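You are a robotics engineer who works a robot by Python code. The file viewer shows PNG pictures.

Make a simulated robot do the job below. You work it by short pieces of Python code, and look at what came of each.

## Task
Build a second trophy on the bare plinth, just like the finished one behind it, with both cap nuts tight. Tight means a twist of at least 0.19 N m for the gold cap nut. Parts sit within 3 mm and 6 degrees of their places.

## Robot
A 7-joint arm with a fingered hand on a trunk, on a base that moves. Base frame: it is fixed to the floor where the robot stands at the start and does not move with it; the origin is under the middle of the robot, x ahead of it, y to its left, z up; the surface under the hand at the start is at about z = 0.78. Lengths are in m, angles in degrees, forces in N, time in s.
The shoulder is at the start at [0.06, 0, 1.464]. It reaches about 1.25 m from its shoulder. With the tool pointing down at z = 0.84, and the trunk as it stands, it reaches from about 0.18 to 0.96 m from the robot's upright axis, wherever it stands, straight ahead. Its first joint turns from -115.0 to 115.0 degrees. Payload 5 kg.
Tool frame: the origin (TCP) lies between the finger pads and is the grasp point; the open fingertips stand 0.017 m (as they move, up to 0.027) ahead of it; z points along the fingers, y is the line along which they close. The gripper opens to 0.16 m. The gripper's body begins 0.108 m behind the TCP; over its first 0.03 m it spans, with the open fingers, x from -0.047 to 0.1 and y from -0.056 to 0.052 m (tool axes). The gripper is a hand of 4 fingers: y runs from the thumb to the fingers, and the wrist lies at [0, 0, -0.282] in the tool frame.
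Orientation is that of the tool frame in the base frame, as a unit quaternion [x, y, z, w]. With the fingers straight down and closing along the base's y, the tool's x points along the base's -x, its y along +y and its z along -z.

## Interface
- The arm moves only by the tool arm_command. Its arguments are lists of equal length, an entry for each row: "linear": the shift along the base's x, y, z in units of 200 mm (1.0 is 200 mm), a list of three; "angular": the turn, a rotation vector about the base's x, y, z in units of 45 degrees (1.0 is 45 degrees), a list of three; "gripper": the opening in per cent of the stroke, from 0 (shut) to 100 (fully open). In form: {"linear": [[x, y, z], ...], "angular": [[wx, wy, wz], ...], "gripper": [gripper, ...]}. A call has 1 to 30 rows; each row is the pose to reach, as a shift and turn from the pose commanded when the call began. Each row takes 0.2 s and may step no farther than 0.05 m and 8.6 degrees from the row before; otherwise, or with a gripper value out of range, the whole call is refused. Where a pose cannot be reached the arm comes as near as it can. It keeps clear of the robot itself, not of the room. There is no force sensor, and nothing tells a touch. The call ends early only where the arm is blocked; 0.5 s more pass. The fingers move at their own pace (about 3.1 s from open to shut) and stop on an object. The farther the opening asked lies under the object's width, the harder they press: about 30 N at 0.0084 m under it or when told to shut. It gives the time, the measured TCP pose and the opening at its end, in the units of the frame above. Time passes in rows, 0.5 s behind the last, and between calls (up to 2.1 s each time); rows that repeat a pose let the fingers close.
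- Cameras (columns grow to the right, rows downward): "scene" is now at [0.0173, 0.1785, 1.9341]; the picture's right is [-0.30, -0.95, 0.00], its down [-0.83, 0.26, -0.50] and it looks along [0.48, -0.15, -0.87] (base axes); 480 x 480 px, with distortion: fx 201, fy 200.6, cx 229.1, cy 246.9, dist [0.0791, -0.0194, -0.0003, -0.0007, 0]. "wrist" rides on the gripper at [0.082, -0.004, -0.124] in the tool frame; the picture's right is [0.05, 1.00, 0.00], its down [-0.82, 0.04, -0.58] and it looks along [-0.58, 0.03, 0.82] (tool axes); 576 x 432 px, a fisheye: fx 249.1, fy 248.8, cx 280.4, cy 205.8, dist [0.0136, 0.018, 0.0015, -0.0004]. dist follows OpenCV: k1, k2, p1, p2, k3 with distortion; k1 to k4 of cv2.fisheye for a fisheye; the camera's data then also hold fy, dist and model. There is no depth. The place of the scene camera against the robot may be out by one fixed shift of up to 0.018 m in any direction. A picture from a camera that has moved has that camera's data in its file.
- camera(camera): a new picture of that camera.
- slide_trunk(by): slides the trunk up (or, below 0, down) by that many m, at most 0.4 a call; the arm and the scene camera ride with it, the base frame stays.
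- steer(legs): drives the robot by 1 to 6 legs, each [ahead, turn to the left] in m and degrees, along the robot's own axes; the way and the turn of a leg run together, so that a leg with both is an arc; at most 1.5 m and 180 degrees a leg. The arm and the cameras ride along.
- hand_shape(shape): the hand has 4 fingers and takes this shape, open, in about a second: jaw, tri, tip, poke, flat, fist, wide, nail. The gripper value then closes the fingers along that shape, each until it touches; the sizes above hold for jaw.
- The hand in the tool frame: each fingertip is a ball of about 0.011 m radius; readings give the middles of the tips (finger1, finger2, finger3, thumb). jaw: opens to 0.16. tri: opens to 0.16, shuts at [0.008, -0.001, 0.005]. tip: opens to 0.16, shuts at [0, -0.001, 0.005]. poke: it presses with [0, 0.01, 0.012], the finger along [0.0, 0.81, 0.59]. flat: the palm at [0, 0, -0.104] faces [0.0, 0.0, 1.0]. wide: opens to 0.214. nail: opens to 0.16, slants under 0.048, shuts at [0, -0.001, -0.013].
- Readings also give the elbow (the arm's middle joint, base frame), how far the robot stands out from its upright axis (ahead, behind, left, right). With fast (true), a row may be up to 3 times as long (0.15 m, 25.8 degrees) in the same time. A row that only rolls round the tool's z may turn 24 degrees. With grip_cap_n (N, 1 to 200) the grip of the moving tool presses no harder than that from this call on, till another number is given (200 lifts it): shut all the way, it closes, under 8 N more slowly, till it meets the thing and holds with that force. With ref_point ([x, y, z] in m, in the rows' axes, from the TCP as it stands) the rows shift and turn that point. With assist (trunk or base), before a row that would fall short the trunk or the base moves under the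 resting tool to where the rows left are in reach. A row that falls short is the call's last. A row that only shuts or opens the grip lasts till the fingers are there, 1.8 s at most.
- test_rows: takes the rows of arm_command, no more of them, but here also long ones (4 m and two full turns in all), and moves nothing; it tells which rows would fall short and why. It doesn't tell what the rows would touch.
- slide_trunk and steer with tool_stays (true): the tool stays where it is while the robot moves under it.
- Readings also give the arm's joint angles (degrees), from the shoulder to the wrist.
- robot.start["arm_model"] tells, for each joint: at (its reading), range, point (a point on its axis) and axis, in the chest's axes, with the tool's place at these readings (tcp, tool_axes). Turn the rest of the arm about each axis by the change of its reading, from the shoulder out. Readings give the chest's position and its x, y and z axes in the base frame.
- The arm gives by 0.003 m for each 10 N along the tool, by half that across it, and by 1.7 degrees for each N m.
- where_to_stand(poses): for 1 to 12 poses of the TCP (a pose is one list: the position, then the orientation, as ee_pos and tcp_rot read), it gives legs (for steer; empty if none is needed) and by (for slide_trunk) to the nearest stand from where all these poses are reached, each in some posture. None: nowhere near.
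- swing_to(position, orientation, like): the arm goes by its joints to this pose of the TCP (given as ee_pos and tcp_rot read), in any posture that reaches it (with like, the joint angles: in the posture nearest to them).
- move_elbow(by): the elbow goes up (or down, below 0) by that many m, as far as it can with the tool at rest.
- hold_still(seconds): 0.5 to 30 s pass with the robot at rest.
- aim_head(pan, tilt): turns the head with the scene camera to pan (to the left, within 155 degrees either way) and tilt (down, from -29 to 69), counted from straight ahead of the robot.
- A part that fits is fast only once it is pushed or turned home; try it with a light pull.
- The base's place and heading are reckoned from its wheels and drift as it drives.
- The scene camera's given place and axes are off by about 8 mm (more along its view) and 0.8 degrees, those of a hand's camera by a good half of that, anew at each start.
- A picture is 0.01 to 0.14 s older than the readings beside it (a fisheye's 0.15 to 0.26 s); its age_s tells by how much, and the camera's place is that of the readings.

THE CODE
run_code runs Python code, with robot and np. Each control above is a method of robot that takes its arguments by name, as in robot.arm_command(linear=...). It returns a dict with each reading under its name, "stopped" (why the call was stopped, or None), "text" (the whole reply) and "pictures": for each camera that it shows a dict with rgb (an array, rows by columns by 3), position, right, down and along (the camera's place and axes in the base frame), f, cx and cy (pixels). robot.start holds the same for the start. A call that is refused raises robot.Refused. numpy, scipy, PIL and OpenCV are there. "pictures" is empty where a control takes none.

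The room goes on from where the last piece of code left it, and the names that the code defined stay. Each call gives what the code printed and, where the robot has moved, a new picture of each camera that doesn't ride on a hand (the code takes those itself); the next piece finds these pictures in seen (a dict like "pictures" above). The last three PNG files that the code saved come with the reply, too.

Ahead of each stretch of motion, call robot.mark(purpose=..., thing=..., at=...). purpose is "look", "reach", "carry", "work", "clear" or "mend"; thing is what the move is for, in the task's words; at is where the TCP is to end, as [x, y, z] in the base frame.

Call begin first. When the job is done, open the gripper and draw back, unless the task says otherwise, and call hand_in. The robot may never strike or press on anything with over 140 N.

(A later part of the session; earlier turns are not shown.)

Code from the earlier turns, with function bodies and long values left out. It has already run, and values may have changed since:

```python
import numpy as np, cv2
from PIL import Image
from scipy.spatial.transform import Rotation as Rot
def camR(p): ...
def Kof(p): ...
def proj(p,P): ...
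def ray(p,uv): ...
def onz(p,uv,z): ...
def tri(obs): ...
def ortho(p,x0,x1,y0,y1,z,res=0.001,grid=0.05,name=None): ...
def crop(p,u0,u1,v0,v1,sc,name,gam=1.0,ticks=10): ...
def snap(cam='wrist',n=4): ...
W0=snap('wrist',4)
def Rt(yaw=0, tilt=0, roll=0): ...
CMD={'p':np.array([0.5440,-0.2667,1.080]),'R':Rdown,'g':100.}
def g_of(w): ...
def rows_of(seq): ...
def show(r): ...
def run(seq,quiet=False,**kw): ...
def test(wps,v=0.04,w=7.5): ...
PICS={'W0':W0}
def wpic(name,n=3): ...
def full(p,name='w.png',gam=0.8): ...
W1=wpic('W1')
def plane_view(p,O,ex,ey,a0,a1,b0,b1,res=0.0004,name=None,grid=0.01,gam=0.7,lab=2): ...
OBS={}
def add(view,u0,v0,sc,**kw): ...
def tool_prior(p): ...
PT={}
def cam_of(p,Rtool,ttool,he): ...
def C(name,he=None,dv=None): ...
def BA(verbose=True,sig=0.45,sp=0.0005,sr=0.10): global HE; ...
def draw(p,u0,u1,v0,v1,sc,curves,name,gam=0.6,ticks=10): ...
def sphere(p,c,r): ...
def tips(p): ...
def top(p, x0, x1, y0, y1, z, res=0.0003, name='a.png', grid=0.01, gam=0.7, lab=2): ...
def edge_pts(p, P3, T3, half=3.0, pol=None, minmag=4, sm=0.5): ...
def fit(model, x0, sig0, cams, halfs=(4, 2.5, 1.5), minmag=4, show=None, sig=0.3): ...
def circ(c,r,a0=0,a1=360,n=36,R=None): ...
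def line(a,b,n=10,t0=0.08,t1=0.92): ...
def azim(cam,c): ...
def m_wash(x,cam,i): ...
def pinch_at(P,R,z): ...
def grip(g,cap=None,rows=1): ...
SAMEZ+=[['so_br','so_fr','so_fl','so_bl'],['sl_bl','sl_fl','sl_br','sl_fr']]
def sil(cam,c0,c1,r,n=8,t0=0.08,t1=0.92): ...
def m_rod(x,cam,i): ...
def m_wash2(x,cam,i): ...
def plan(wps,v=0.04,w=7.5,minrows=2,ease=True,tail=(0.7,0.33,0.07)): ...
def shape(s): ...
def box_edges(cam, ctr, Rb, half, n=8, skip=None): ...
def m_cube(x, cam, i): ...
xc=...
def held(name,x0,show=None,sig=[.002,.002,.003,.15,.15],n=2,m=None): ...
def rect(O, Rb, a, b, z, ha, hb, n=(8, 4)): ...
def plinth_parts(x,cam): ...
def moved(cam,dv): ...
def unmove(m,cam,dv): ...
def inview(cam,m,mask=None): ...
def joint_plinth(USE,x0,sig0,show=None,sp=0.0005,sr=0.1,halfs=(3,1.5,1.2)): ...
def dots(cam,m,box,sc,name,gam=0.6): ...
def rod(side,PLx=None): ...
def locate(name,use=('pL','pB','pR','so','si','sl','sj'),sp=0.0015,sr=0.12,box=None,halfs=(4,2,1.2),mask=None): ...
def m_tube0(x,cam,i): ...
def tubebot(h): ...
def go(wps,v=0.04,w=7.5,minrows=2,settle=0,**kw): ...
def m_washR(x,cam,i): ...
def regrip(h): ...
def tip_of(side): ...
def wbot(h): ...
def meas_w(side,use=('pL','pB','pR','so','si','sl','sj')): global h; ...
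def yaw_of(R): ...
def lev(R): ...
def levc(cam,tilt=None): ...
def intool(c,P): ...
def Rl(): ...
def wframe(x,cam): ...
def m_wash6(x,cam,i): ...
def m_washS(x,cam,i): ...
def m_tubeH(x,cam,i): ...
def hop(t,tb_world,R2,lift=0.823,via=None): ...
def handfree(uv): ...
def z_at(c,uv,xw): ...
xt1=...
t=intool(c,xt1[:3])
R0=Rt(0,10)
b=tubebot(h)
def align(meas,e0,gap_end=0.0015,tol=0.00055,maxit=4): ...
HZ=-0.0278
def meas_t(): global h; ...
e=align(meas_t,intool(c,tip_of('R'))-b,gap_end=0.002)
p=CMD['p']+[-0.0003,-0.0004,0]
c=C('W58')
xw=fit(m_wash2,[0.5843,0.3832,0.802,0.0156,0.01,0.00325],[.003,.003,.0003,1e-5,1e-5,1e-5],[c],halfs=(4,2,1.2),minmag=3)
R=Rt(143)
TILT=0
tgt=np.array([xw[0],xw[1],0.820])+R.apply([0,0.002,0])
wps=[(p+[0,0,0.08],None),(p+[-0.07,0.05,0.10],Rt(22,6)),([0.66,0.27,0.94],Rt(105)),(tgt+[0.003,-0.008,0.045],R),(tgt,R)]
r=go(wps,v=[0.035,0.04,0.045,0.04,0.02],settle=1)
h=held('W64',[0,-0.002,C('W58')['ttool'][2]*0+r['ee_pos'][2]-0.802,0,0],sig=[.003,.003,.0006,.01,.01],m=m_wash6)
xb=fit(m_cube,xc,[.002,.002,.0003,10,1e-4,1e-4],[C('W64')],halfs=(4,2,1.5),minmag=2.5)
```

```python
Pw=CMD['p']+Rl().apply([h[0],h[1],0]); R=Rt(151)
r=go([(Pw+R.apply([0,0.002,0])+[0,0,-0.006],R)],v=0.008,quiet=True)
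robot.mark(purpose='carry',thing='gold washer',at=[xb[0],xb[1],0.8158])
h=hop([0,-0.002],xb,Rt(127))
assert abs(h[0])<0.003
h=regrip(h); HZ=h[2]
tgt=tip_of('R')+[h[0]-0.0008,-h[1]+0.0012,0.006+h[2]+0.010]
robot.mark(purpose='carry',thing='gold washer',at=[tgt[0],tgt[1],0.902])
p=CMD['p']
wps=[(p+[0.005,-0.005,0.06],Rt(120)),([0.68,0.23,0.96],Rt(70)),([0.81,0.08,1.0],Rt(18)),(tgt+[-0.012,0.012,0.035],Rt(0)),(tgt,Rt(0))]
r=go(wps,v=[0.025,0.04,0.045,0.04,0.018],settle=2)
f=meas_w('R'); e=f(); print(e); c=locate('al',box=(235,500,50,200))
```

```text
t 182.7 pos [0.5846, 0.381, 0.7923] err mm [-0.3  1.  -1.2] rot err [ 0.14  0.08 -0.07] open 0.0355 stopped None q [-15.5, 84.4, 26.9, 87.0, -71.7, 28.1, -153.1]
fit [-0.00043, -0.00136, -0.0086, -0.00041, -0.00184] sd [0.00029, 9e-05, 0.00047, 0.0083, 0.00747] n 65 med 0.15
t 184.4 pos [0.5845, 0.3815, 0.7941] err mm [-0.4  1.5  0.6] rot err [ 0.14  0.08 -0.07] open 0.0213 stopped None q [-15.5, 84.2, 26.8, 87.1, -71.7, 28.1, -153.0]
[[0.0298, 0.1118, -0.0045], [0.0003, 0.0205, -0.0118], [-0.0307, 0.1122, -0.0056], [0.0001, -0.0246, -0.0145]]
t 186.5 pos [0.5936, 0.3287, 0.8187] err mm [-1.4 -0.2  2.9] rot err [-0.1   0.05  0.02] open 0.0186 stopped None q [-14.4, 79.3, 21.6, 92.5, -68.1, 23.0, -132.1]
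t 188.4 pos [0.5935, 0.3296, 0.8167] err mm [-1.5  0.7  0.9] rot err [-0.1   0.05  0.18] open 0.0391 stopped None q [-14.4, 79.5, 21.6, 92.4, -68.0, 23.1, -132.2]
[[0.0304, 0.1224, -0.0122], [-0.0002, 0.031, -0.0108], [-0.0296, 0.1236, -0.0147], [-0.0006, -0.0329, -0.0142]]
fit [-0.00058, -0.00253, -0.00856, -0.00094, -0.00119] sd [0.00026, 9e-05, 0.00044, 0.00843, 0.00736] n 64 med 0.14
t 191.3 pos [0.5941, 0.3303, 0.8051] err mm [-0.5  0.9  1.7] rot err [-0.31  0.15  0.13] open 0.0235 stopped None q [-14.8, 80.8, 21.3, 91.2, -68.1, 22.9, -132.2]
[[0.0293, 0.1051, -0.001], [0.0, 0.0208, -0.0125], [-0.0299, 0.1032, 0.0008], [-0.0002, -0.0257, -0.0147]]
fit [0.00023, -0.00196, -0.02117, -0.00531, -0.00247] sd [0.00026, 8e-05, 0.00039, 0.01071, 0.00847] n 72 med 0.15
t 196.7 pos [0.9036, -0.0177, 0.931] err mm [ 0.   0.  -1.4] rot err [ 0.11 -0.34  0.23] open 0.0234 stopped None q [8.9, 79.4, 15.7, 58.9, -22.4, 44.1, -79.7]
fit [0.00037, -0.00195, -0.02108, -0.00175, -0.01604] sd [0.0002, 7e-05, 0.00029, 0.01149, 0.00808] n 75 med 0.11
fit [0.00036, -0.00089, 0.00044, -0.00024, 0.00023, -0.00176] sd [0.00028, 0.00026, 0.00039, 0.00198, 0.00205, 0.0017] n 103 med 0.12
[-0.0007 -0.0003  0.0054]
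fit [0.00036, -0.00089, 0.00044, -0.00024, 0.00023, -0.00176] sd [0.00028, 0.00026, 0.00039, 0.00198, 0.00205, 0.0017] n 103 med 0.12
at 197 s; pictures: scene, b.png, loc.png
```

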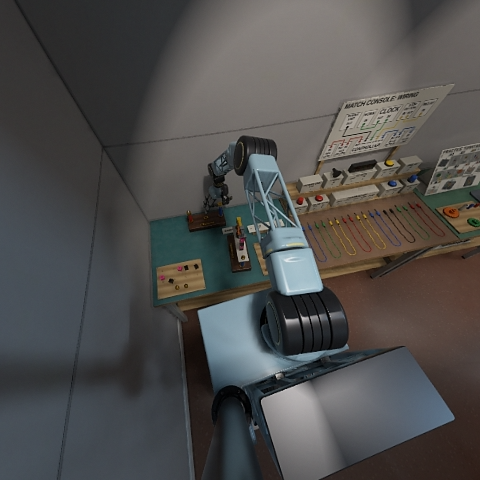

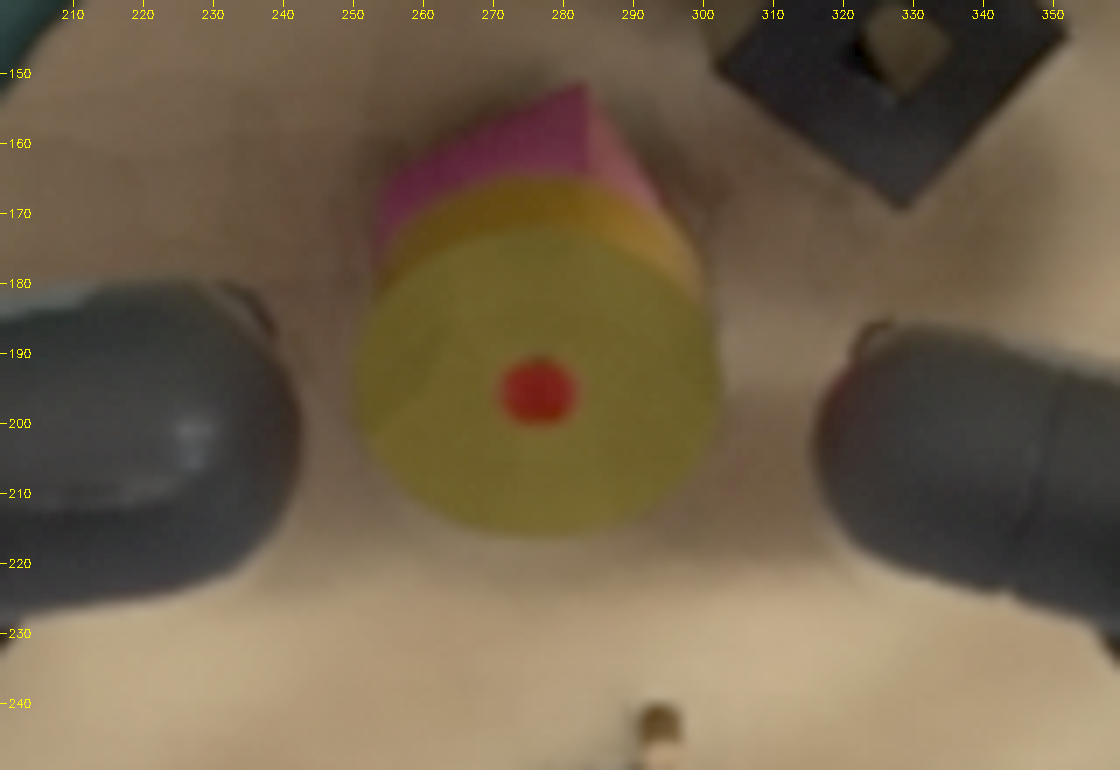

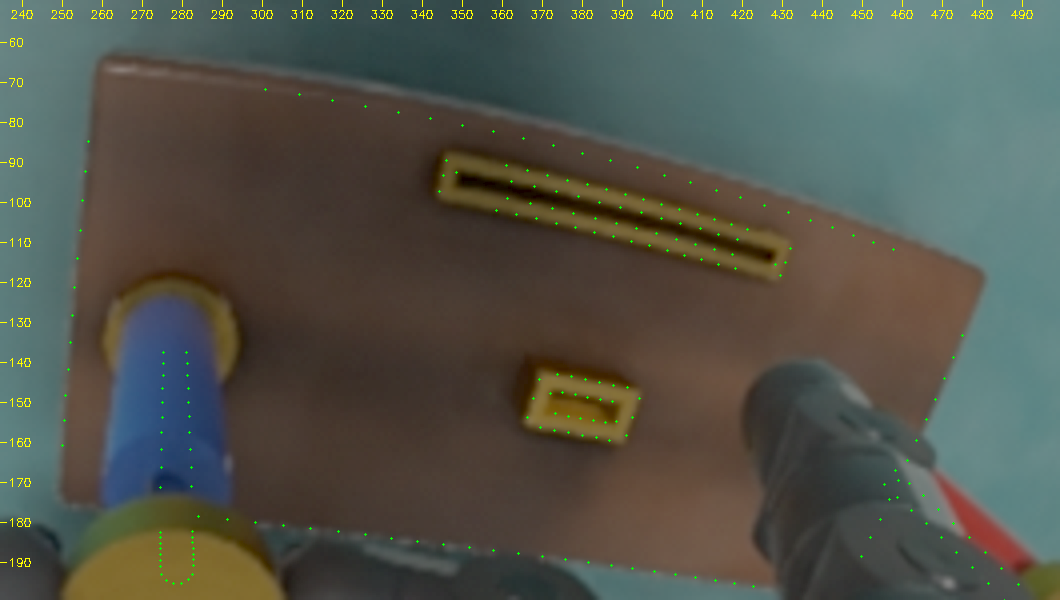

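```python
e=align(f,e)
if np.hypot(*e[:2])<0.0007:
    d=Rl().apply([e[0],e[1],0])*0.6; d[2]=-(e[2]+0.004); h0=h.copy()
    r=go([(CMD['p']+d,None)],v=0.003,settle=1)
    h=held('W65',h,n=3,show='a.png',sig=[.002,.002,.001,.1,.1]); print('shift',(h-h0)[:3]*1000)
```

```text
err [-0.66 -0.33  5.37]
fit [0.00035, -0.00197, -0.02104, -0.0008, -0.01676] sd [0.0002, 7e-05, 0.0003, 0.01162, 0.00822] n 74 med 0.12
fit [0.00095, -0.00111, 0.00037, -0.00039, 5e-05, -0.00171] sd [0.00028, 0.00025, 0.00038, 0.00196, 0.00205, 0.00168] n 103 med 0.13
err [0.44 0.06 1.93]
t 198.7 pos [0.9031, -0.0182, 0.9232] err mm [-0.8 -0.3  0.6] rot err [ 0.11 -0.34  0.23] open 0.0234 stopped None q [8.8, 80.4, 15.7, 58.0, -22.5, 44.0, -79.8]
fit [0.00023, -0.00196, -0.02087, 0.0011, -0.02134] sd [0.00027, 7e-05, 0.0004, 0.01149, 0.00914] n 74 med 0.10
shift [-0.115   0.01    0.1713]
at 199 s; pictures: scene, a.png
```

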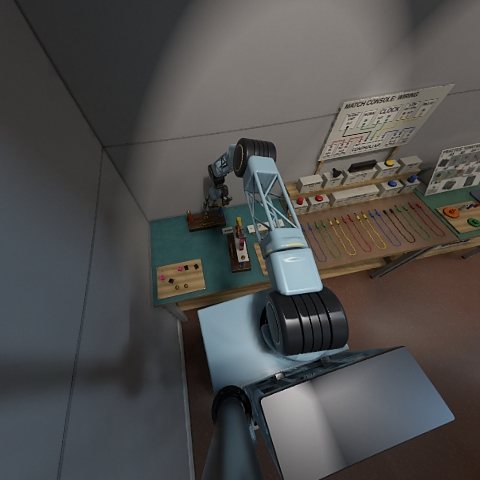

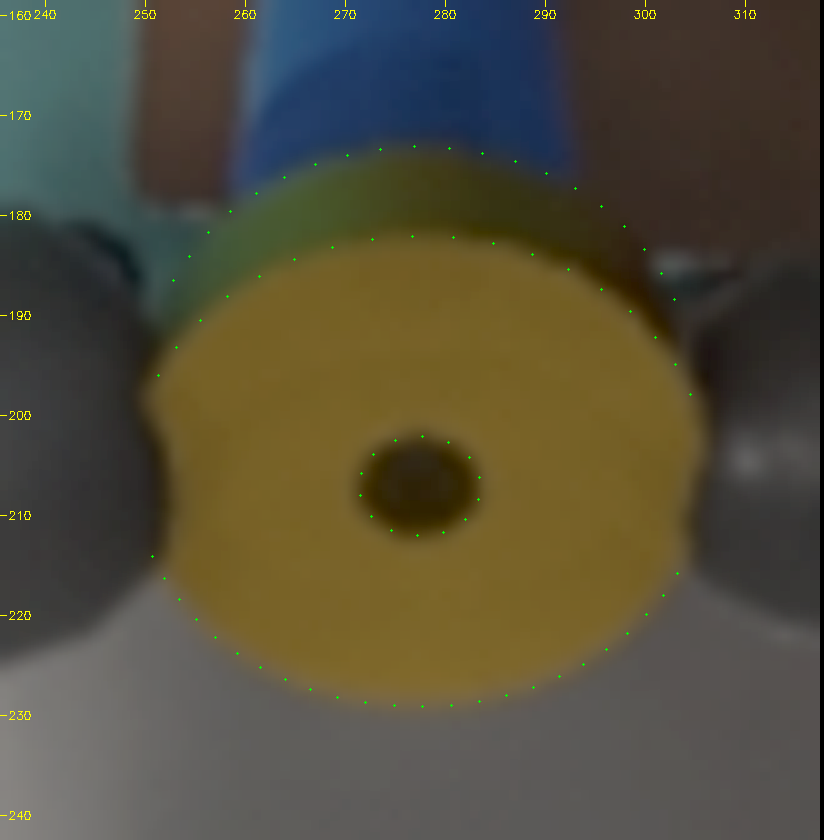

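```python
p=CMD['p'].copy(); p[2]=0.9015
r=go([(p,None)],v=0.012)
robot.mark(purpose='clear',thing='gold washer',at=[0.86,-0.10,1.0])
r=grip(g_of(0.040))
wpic('W66',2); crop(C('W66'),180,380,120,300,5,'a.png',0.6)
r=go([(p+[0,0,0.055],None),([0.86,-0.10,1.0],None)],v=[0.03,0.04],quiet=True)
robot.mark(purpose='reach',thing='star',at=[0.42,-0.33,0.96])
shape('jaw')
wps=[([0.80,-0.27,1.02],Rt(-10),85),([0.58,-0.34,1.01],Rt(-55),55),([0.42,-0.33,0.96],Rt(-94),35)]
test(wps)
r=go(wps,v=0.045,settle=1); print(r['fingertips'],r['stands out'])
W67=wpic('W67',6); full(W67)
```

```text
t 199.6 pos [0.9046, -0.0179, 0.9011] err mm [ 0.7  0.  -0.4] rot err [ 0.11 -0.34  0.23] open 0.0234 stopped None q [8.6, 82.6, 15.5, 56.1, -22.6, 43.7, -80.0]
t 201.3 pos [0.9043, -0.018, 0.9015] err mm [ 0.4 -0.1  0. ] rot err [ 0.11 -0.46  0.23] open 0.039 stopped None q [8.6, 82.5, 15.5, 56.2, -22.6, 43.6, -80.0]
[[0.0298, 0.1253, -0.0147], [-0.0001, 0.0293, -0.0108], [-0.0303, 0.124, -0.014], [0.0006, -0.0329, -0.0144]]
18 every row is in reach
fingertips at the last pose, as now bent (base frame): [[0.514, -0.307, 0.954], [0.506, -0.336, 0.953], [0.509, -0.367, 0.954], [0.329, -0.324, 0.955]]
t 208.4 pos [0.4194, -0.3302, 0.9596] err mm [-0.6 -0.2 -0.4] rot err [-0.07  0.25  0.03] open 0.0555 stopped None q [42.4, 56.8, -0.2, 122.6, 4.3, 0.7, -42.8]
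[[0.0297, 0.0381, 0.0071], [0.0006, 0.0386, 0.0073], [-0.0299, 0.0396, 0.0058], [0.0004, -0.0409, 0.0042]] [0.504, 0.31, 0.35, 0.404]
at 208 s; pictures: scene, a.png, w.png
```

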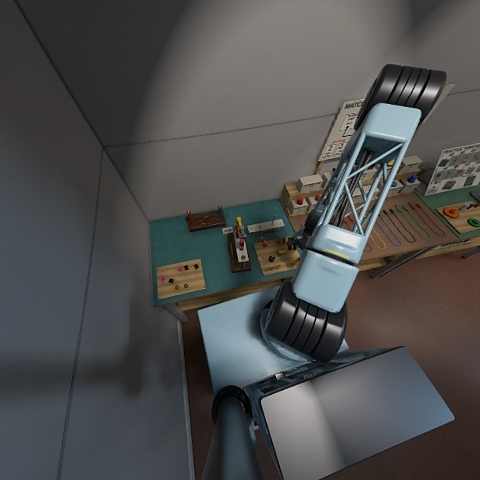

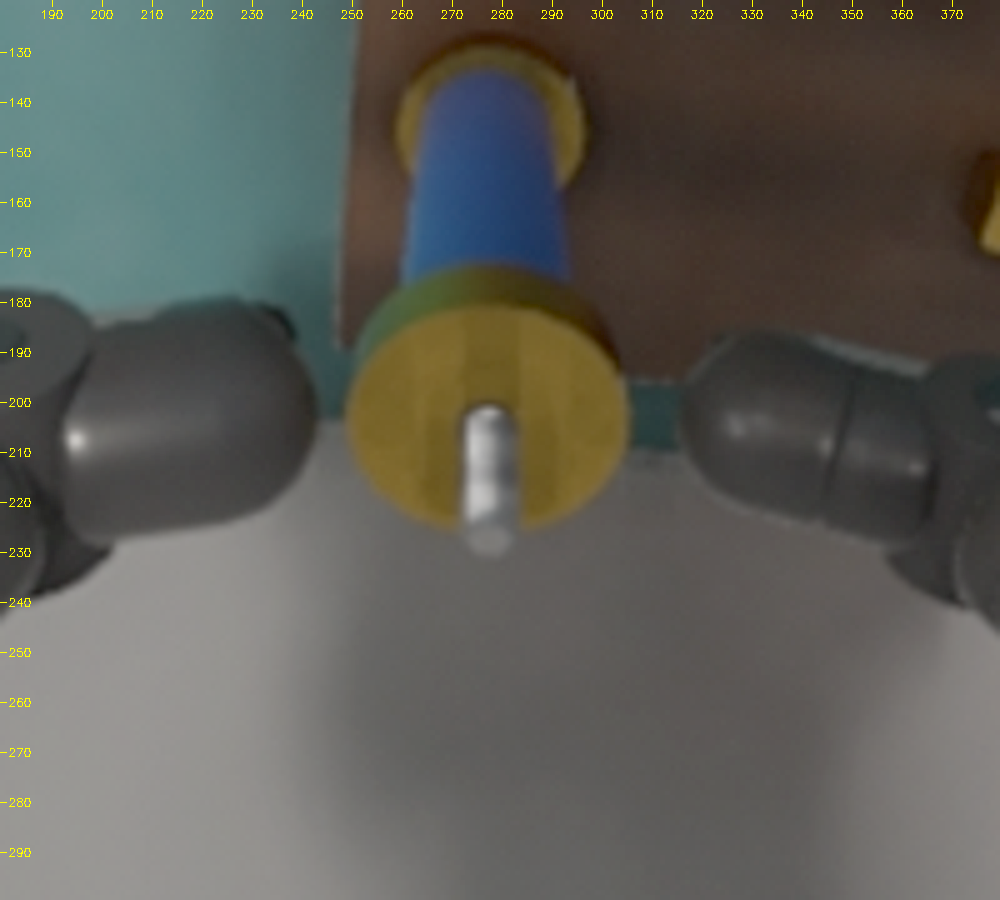

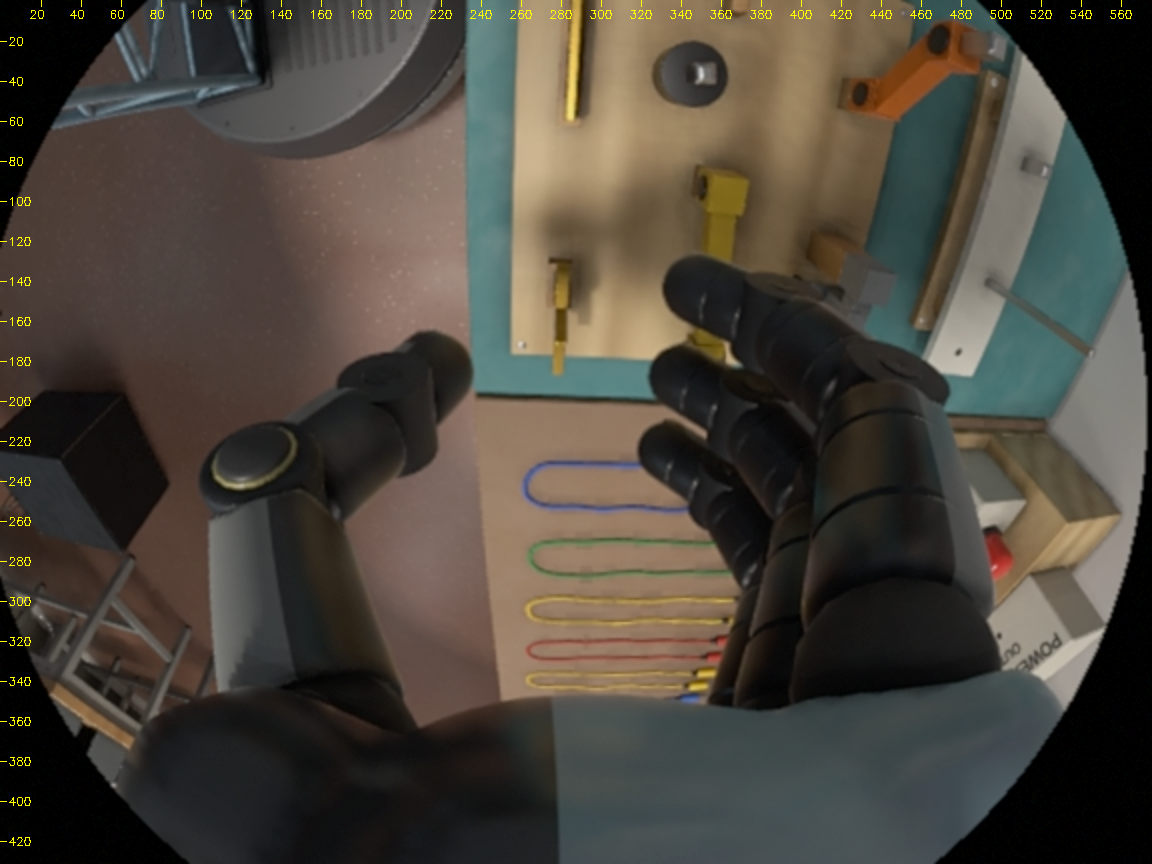

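```python
a=crop(W67,262,302,118,196,11,None,0.7,5); b_=crop(W0,180,250,5,45,9,None,0.7,5); c_=crop(W1,172,205,188,230,12,None,0.7,5)
H=max(i.shape[0] for i in (a,b_,c_)); Image.fromarray(np.hstack([np.pad(i,((0,H-i.shape[0]),(0,4),(0,0))) for i in (a,b_,c_)])).save('a.png')
c2=C('W2'); n1=(PT['sd_bf']+PT['sd_bb'])/2; d=PT['sd_rf']-PT['sd_bf']; d[2]=0; d/=np.linalg.norm(d); nrm=np.array([-d[1],d[0],0]); print(d,np.linalg.norm(PT['sd_rf']-PT['sd_bf']),np.linalg.norm(PT['sd_bb']-PT['sd_bf']))
SO=(PT['sd_bb']+PT['sd_rf'])/2; SO[2]=0; Sx=-d; SN=nrm
plane_view(c2,SO+0.0025*nrm,Sx,[0,0,1],-0.05,0.05,0.815,0.92,0.00012,'b.png',0.005)
crop(W67,255,520,0,190,5,'c.png',0.7,10);
```

```text
[ 0.9876 -0.157   0.    ] 0.24909741693919701 0.06024640064120319
at 208 s; pictures: a.png, b.png, c.png
```

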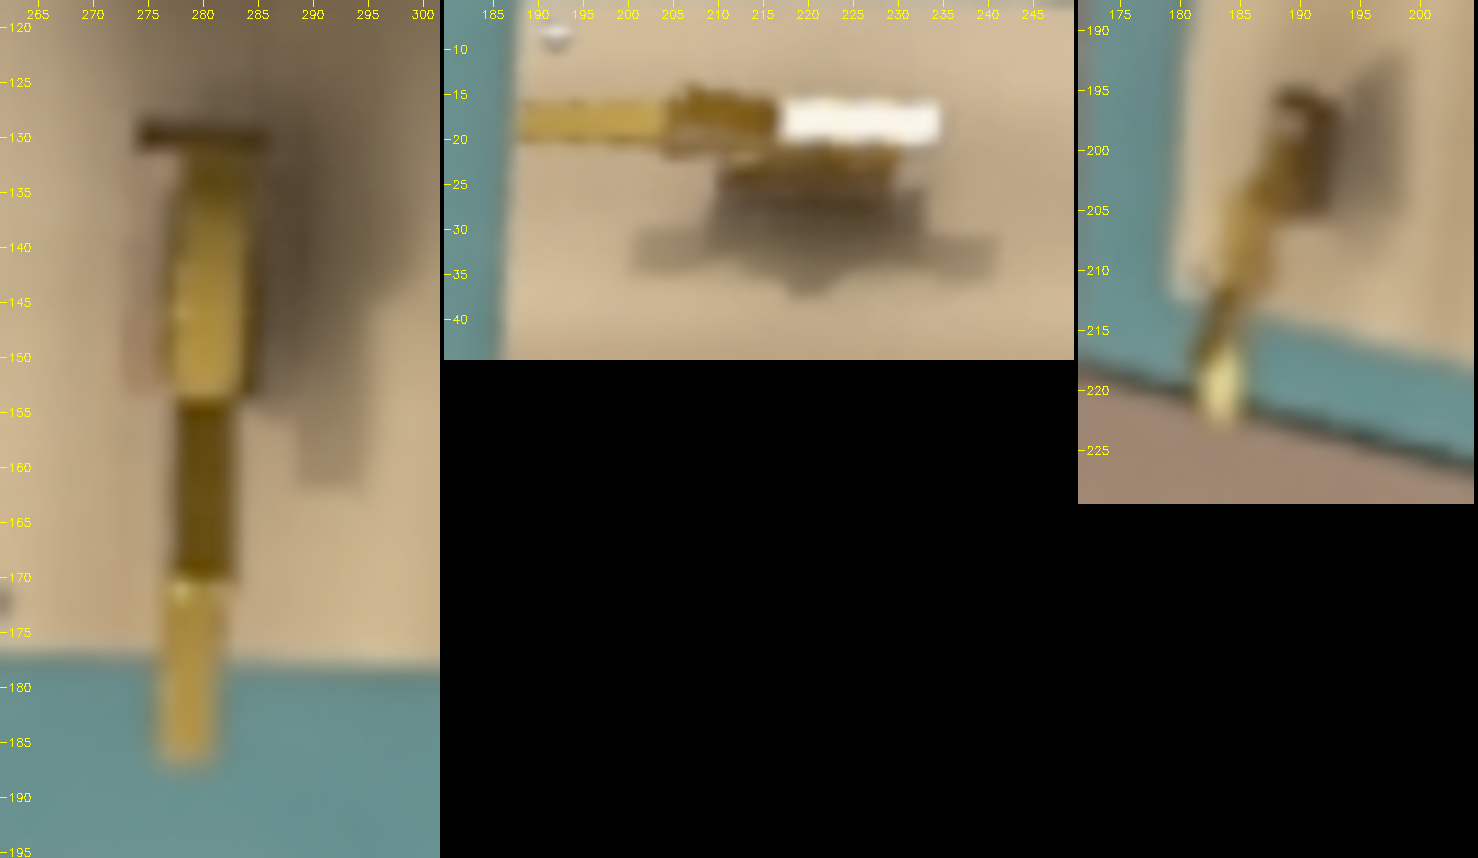

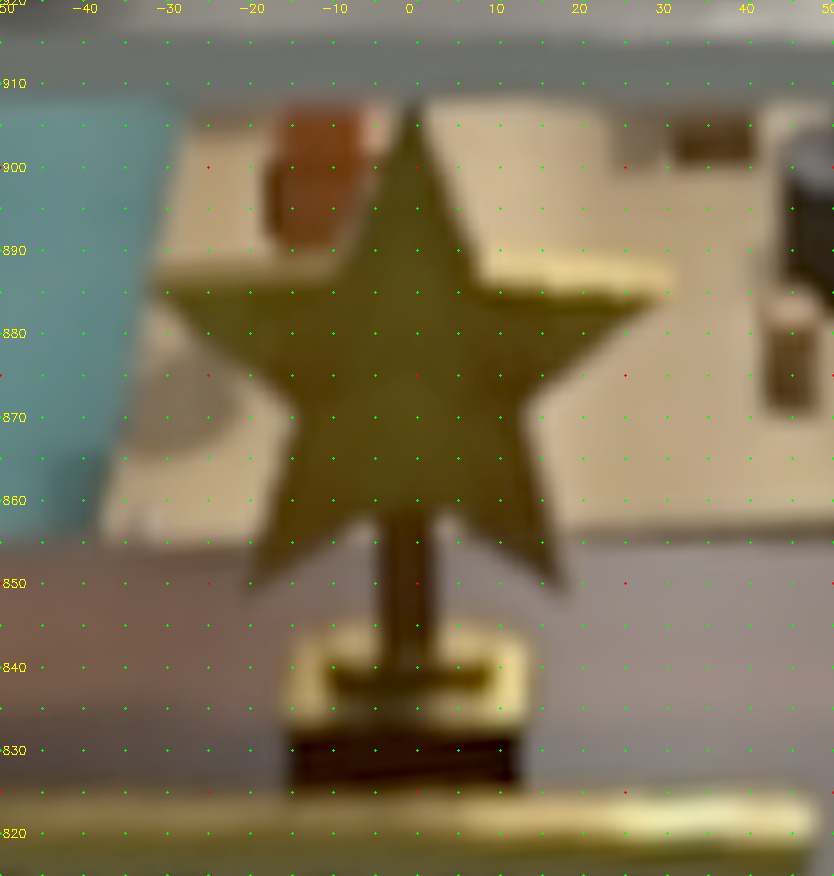

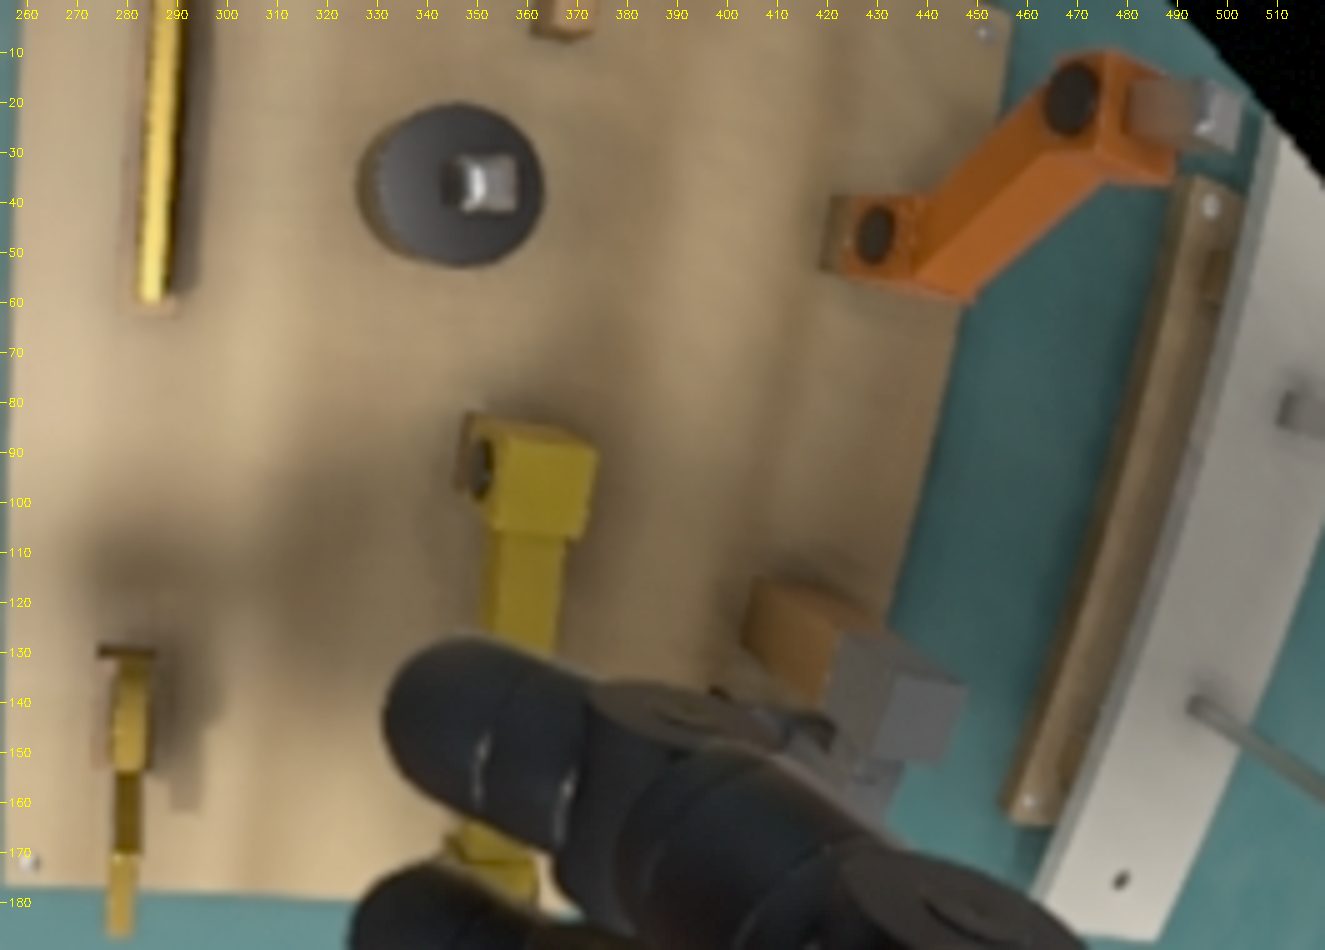

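```python
add('W67',255,0,5,rt_br_s=(987,33),dk_hr=(1121,881),dk_rod0=(1197,707),base_peg=(484,182),or_peg=(1212,116))
OBS.pop('rt_br_s')
add('W67',0,0,2,rt_fr=(511,353),dk_rod1=(1090,352))
add('W67',262,118,11,s2_t=(201,581),s2_r=(186,767),s2_i=(206,399))
add('W0',180,5,9,s2_t=(226,121),s2_r=(72,123),s2_i=(338,121))
add('W0',170,0,5,np_r=(581,128),np_l=(888,179))
add('W67',255,0,5,np_r=(151,301))
add('W1',170,115,7,np_l=(183,183),np_r=(152,412))
SAMEZ.append(['np_l','np_r'])
SD=BA()
for k in ['s2_t','s2_r','s2_i','np_l','np_r','rt_fr','dk_hr','dk_hl','dk_rod0','dk_rod1','base_peg','or_peg','ye_peg','lt_fr','rodL1']: print(k,PT[k],np.round(SD[k]*1000,1))
```

```text
HE mm [-1.9638 -0.6475 -6.067 ] deg [-0.5803 -0.4806  0.0896] sd [0.4165 0.4019 1.0655] [0.061 0.071 0.073] cost 131.8 dof 173
W0 [-0.5   0.08 -0.17] [-0.05  0.06 -0.13] rms 0.35 []
W1 [ 0.69 -0.24  0.11] [-0.06 -0.1   0.29] rms 0.53 [('sd_bb', [-0.2, 1.4]), ('pl_bl', [0.8, -0.7]), ('so_br', [-0.9, -0.5])]
W11 [-0.34 -0.31  0.12] [-0.    0.13  0.03] rms 0.21 []
W2 [-0.27  0.51  0.56] [-0.02 -0.06 -0.05] rms 0.43 [('rt_fl', [-1.0, 0.3])]
W3 [-0.05 -0.47  0.08] [-0.05 -0.01 -0.04] rms 0.38 [('st_t', [-1.1, 0.9])]
W4 [ 0.18  0.62 -0.33] [ 0.04 -0.02  0.02] rms 0.23 []
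W67 [ 0.3  -0.18 -0.36] [-0.    0.03 -0.09] rms 0.27 []
s2_t [ 0.4194 -0.3671  0.8671] [0.7 1.5 3.5]
s2_r [ 0.417  -0.393   0.8577] [0.7 1.7 3.4]
s2_i [ 0.42   -0.3522  0.8599] [0.6 1.4 3.7]
np_l [ 0.4324 -0.1721  0.821 ] [0.7 0.7 1.8]
np_r [ 0.4265 -0.2621  0.821 ] [0.6 0.5 1.9]
rt_fr [ 0.3845 -0.4154  0.7906] [0.8 0.8 1.2]
dk_hr [ 0.7273 -0.3996  0.8146] [1.1 0.9 1.3]
dk_hl [ 0.7427 -0.1901  0.8146] [1.  0.9 1.2]
dk_rod0 [ 0.7313 -0.339   0.8164] [1.1 0.8 1.8]
dk_rod1 [ 0.7313 -0.339   0.9182] [1.1 0.7 1.4]
base_peg [ 0.49   -0.2357  0.8372] [0.6 0.5 2. ]
or_peg [ 0.6013 -0.2032  0.9036] [0.8 0.5 1.4]
ye_peg [ 0.5013 -0.3923  0.8668] [0.8 1.5 3. ]
lt_fr [0.429  0.2096 0.7906] [0.5 0.5 1.2]
rodL1 [0.9205 0.1908 0.9363] [0.7 0.7 1.2]
at 208 s; pictures: none, as the robot has not moved
```

```python
SV=[]
for k in range(10):
    a=np.radians(90-36*k); rr=0.033 if k%2==0 else 0.015; SV.append((rr*np.cos(a),rr*np.sin(a)))
SV=np.array(SV)   # 0 top,1 inner,2 +arm,3 inner,4 +leg,5,6 -leg,7,8 -arm,9 inner ; first coord toward the camera side
def star_model(ctr,Rs,th,parts=('near','top','far')):
    # Rs: columns = in-plane horizontal (to camera), normal, up
    V=lambda k,s: ctr+Rs.apply([SV[k,0],s*th/2,SV[k,1]]); m=[]
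    cross=lambda k: line(V(k,1),V(k,-1),3,.3,.7)
    side=lambda k,l,n,t0=.1,t1=.9:[line(V(k,s),V(l,s),n,t0,t1) for s in (1,-1)]
    if 'near' in parts: m+=[cross(1)]+side(1,2,7)
    if 'top' in parts: m+=[cross(0)]+side(0,1,7)
    if 'far' in parts: m+=[cross(8)]+side(8,9,6,.08,.7)
    if 'neartip' in parts: m+=[cross(2)]
    return m
def m_starW(x,cam,i): return star_model(np.array(x[:3]),Rot.from_euler('z',x[3],degrees=True),x[4],('top','far','near') )
xs=fit(m_starW,[0.4195,-0.364,0.841,86,0.005],[.002,.004,.003,2,.0005],[C('W67')],halfs=(4,2,1.2),show='a.png')
ROLL=-4
def levc(cam,tilt=None): return cam['Rtool']*Rot.from_euler('x',-ROLL,degrees=True)*Rot.from_euler('y',TILT,degrees=True)
def Rl(): return CMD['R']*Rot.from_euler('x',-ROLL,degrees=True)*Rot.from_euler('y',TILT,degrees=True)
print(np.degrees(np.arctan2(*(PT['np_l']-PT['np_r'])[:2][::-1])),np.degrees(np.arctan2(*(PT['rt_fl']-PT['rt_fr'])[:2][::-1])))
```

```text
fit [0.41918, -0.36355, 0.84167, 85.69491, 0.00572] sd [0.0001, 0.00123, 0.0025, 0.34654, 0.0002] n 47 med 0.15
86.25152145474476 85.75623479637206
at 208 s; pictures: a.png
```

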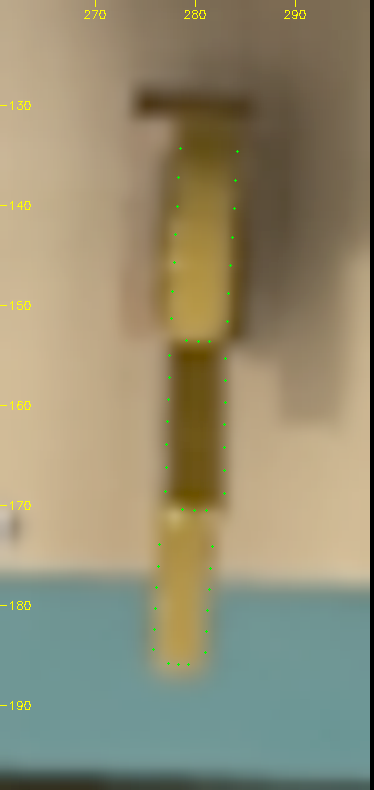

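```python
YAW=-94.3; R=Rt(YAW,0,ROLL); L=Rt(YAW); TILT=0
tgt=np.array([xs[0],xs[1],0.8465])-L.apply([0,-0.0007,0])
robot.mark(purpose='reach',thing='star',at=tgt.tolist())
r=go([(tgt+[0,0.004,0.06],R,g_of(0.028)),(tgt,R,g_of(0.028))],v=[0.03,0.016],settle=2); print(r['fingertips'])
def m_starH(x,cam,i):
    Lc=levc(cam); Rs=Lc*Rot.from_rotvec([x[3],x[4],x[5]])*Rot.from_euler('x',180,degrees=True)
    return star_model(cam['ttool']+Lc.apply(x[:3]),Rs,0.0055,SP)
SP=('near','top','far','neartip')
W68=wpic('W68',6); c=C('W68'); HZ=c['ttool'][2]-0.8412
h=fit(m_starH,[0,-0.0007,HZ,0,0,0],[.003,.003,.001,.01,.01,.02],[c],halfs=(5,2,1.2),show='a.png'); crop(c,200,360,100,260,6,'b.png',0.65);
```

```text
t 210.7 pos [0.4204, -0.3642, 0.847] err mm [ 0.5 -0.6  0.5] rot err [-0.09  0.03 -0.08] open 0.0281 stopped None q [49.7, 70.6, 2.9, 113.4, 0.4, -6.9, -44.7]
[[0.0305, 0.0245, 0.0066], [0.0002, 0.0251, 0.006], [-0.0304, 0.0244, 0.0066], [0.0003, -0.0272, 0.0039]]
fit [0.00053, -0.00031, 0.00497, 0.00033, -0.00013, -0.00045] sd [0.00059, 0.00016, 0.00094, 0.00724, 0.00993, 0.00381] n 42 med 0.28
at 211 s; pictures: scene, a.png, b.png
```

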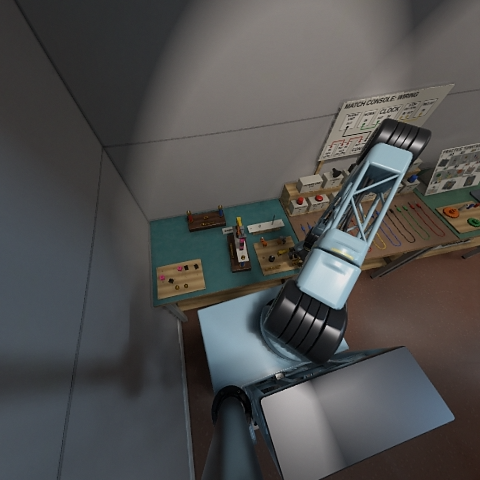

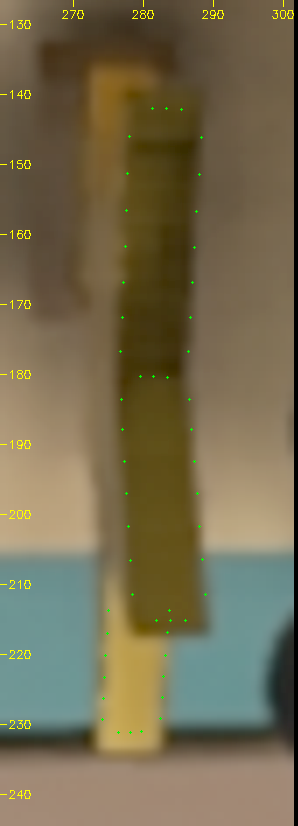

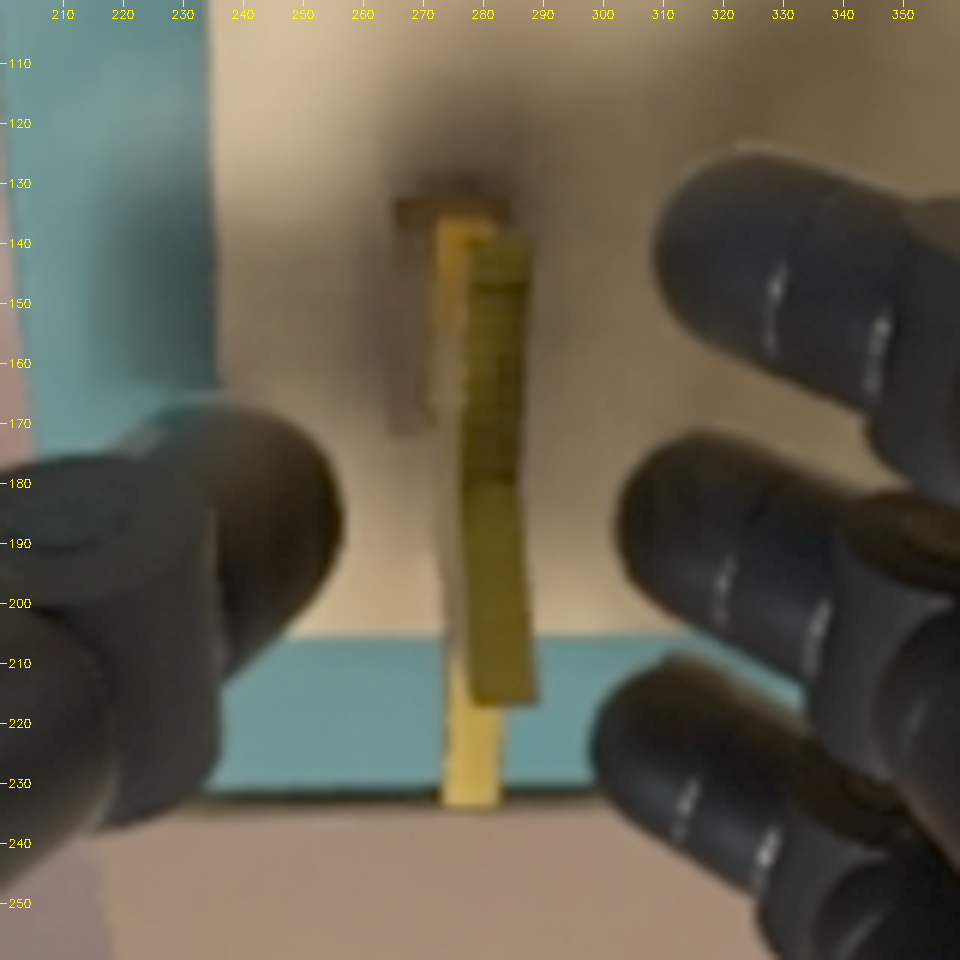

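```python
def setstar(Ro,ri):
    global SV
    SV=np.array([((Ro if k%2==0 else ri)*np.cos(np.radians(90-36*k)),(Ro if k%2==0 else ri)*np.sin(np.radians(90-36*k))) for k in range(10)])
STH=0.006
def m_starH(x,cam,i):
    if len(x)>6: setstar(x[6],x[7])
    Lc=levc(cam); Rs=Lc*Rot.from_rotvec([x[3],x[4],x[5]])*Rot.from_euler('x',180,degrees=True)
    return star_model(cam['ttool']+Lc.apply(x[:3]),Rs,x[8] if len(x)>6 else STH,SP)
hh=fit(m_starH,np.r_[h[:2],HZ,0,0,0,0.0345,0.015,0.006],[.003,.003,.001,.01,.003,.02,.002,.001,.001],[c],halfs=(3,2,1.2),show='a.png')
setstar(hh[6],hh[7]); STH=hh[8]; h=hh[:6]
r=grip(0,10,rows=3)
wpic('W69',4); h1=fit(m_starH,h,[.002,.002,.0005,.05,.03,.03],[C('W69')],halfs=(4,2,1.2))
robot.mark(purpose='carry',thing='star',at=[0.9125,0.085,0.881])
r=go([(CMD['p']+[0,0,0.03],None)],v=0.008,settle=1); print(r['fingertips'])
wpic('W70',6); h=fit(m_starH,h1,[.002,.002,.0005,.05,.03,.03],[C('W70')],halfs=(4,2,1.2),show='b.png')
Image.fromarray(np.hstack([crop(C(k),240,330,110,250,6,None,0.65) for k in ('W69','W70')])).save('c.png')
```

```text
fit [0.00075, -0.0003, 0.00549, -0.00471, 0.00092, -0.00286, 0.03563, 0.01493, 0.00587] sd [0.00059, 0.00016, 0.00097, 0.00626, 0.00279, 0.00317, 0.0003, 0.0009, 0.00012] n 51 med 0.17
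t 212.8 pos [0.4204, -0.3641, 0.8468] err mm [ 0.5 -0.5  0.3] rot err [-0.09  0.03 -0.08] open 0.0018 stopped None q [49.7, 70.6, 3.0, 113.4, 0.4, -6.9, -44.7]
[[0.0302, 0.0098, 0.0059], [-0.0006, 0.0113, 0.0071], [-0.0299, 0.0052, 0.0056], [-0.0004, -0.0137, 0.003]]
fit [0.0001, -0.00068, 0.00544, -0.00338, -0.01342, -0.03662] sd [0.00037, 0.00017, 0.00044, 0.00935, 0.00644, 0.00352] n 43 med 0.24
t 214.4 pos [0.4201, -0.3647, 0.8759] err mm [ 0.2 -1.1 -0.6] rot err [-0.09  0.03 -0.08] open 0.0017 stopped None q [49.7, 67.0, 3.0, 115.9, 0.2, -5.8, -44.4]
[[0.0302, 0.0098, 0.0059], [-0.0002, 0.0097, 0.0055], [-0.0295, 0.0045, 0.0054], [-0.0004, -0.0137, 0.003]]
fit [-0.00014, -0.00097, 0.00552, -0.00282, -0.01477, -0.04571] sd [0.00034, 0.00015, 0.00042, 0.00844, 0.00695, 0.00321] n 48 med 0.21
at 214 s; pictures: scene, a.png, b.png, c.png
```

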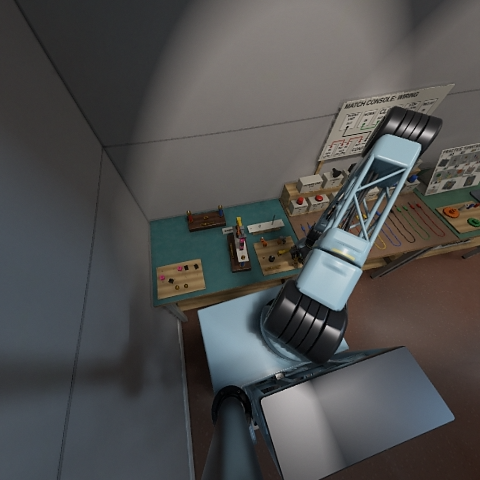

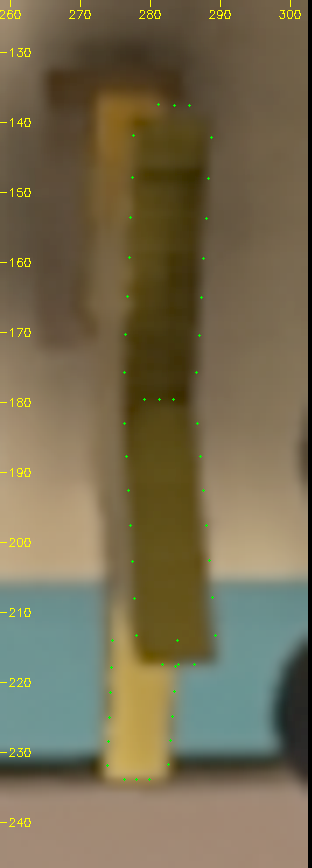

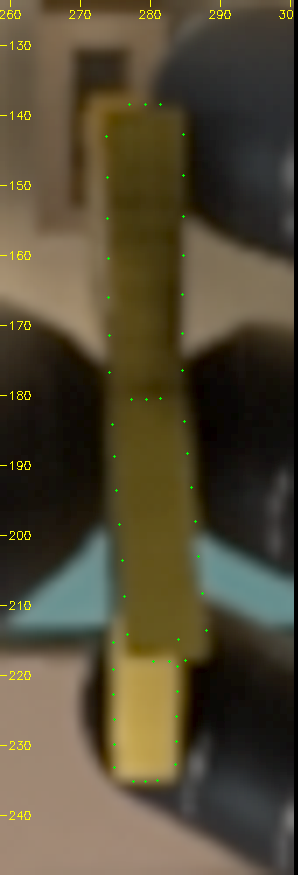

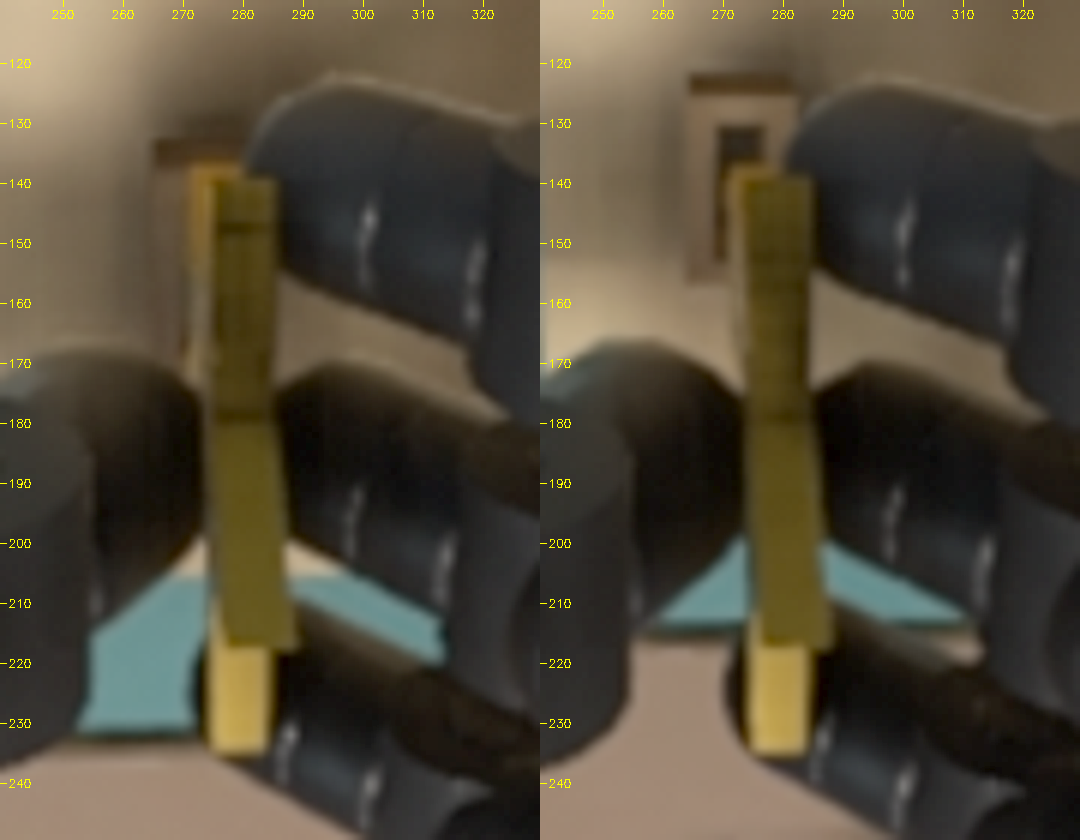

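```python
crop(C('W70'),255,295,112,168,20,'a.png',0.7,5)
c=C('W70')
for z in (0.8015,0.8035):
    P=onz(c,[(273.2,124.6),(273.2,130.3),(272.5,153.5),(272,156.6),(264.5,140),(282.5,128),(269.2,133),(277,133)],z); print(z,np.round([intool(c,p_) for p_ in P],4).tolist())
print(intool(c,onz(c,[(273.5,121.6)],0.7915)[0]))
c=C('W69'); print('W69',intool(c,onz(c,[(274,132.6)],0.7915)[0]))
c=C('W68'); print('W68',intool(c,onz(c,[(274,132.4)],0.7915)[0]),[intool(c,onz(c,[(267,172.2)],z)[0]) for z in (0.8015,0.8035)])
```

```text
0.8015 [[0.0167, -0.0008, 0.0747], [0.0116, -0.0006, 0.0747], [-0.0103, -0.0004, 0.0748], [-0.0134, -0.0008, 0.0748], [0.0025, -0.0078, 0.0748], [0.0138, 0.0072, 0.0747], [0.0091, -0.004, 0.0747], [0.0092, 0.0027, 0.0747]]
0.8035 [[0.0174, -0.001, 0.0727], [0.0123, -0.0008, 0.0727], [-0.0094, -0.0006, 0.0728], [-0.0125, -0.0009, 0.0728], [0.0033, -0.0079, 0.0727], [0.0145, 0.007, 0.0727], [0.0098, -0.0041, 0.0727], [0.0099, 0.0026, 0.0727]]
[ 0.0165 -0.      0.0847]
W69 [ 0.0163 -0.0012  0.0551]
W68 [ 0.0164 -0.0012  0.0552] [array([-0.0135, -0.0062,  0.0452]), array([-0.0125, -0.0063,  0.0432])]
at 214 s; pictures: a.png
```

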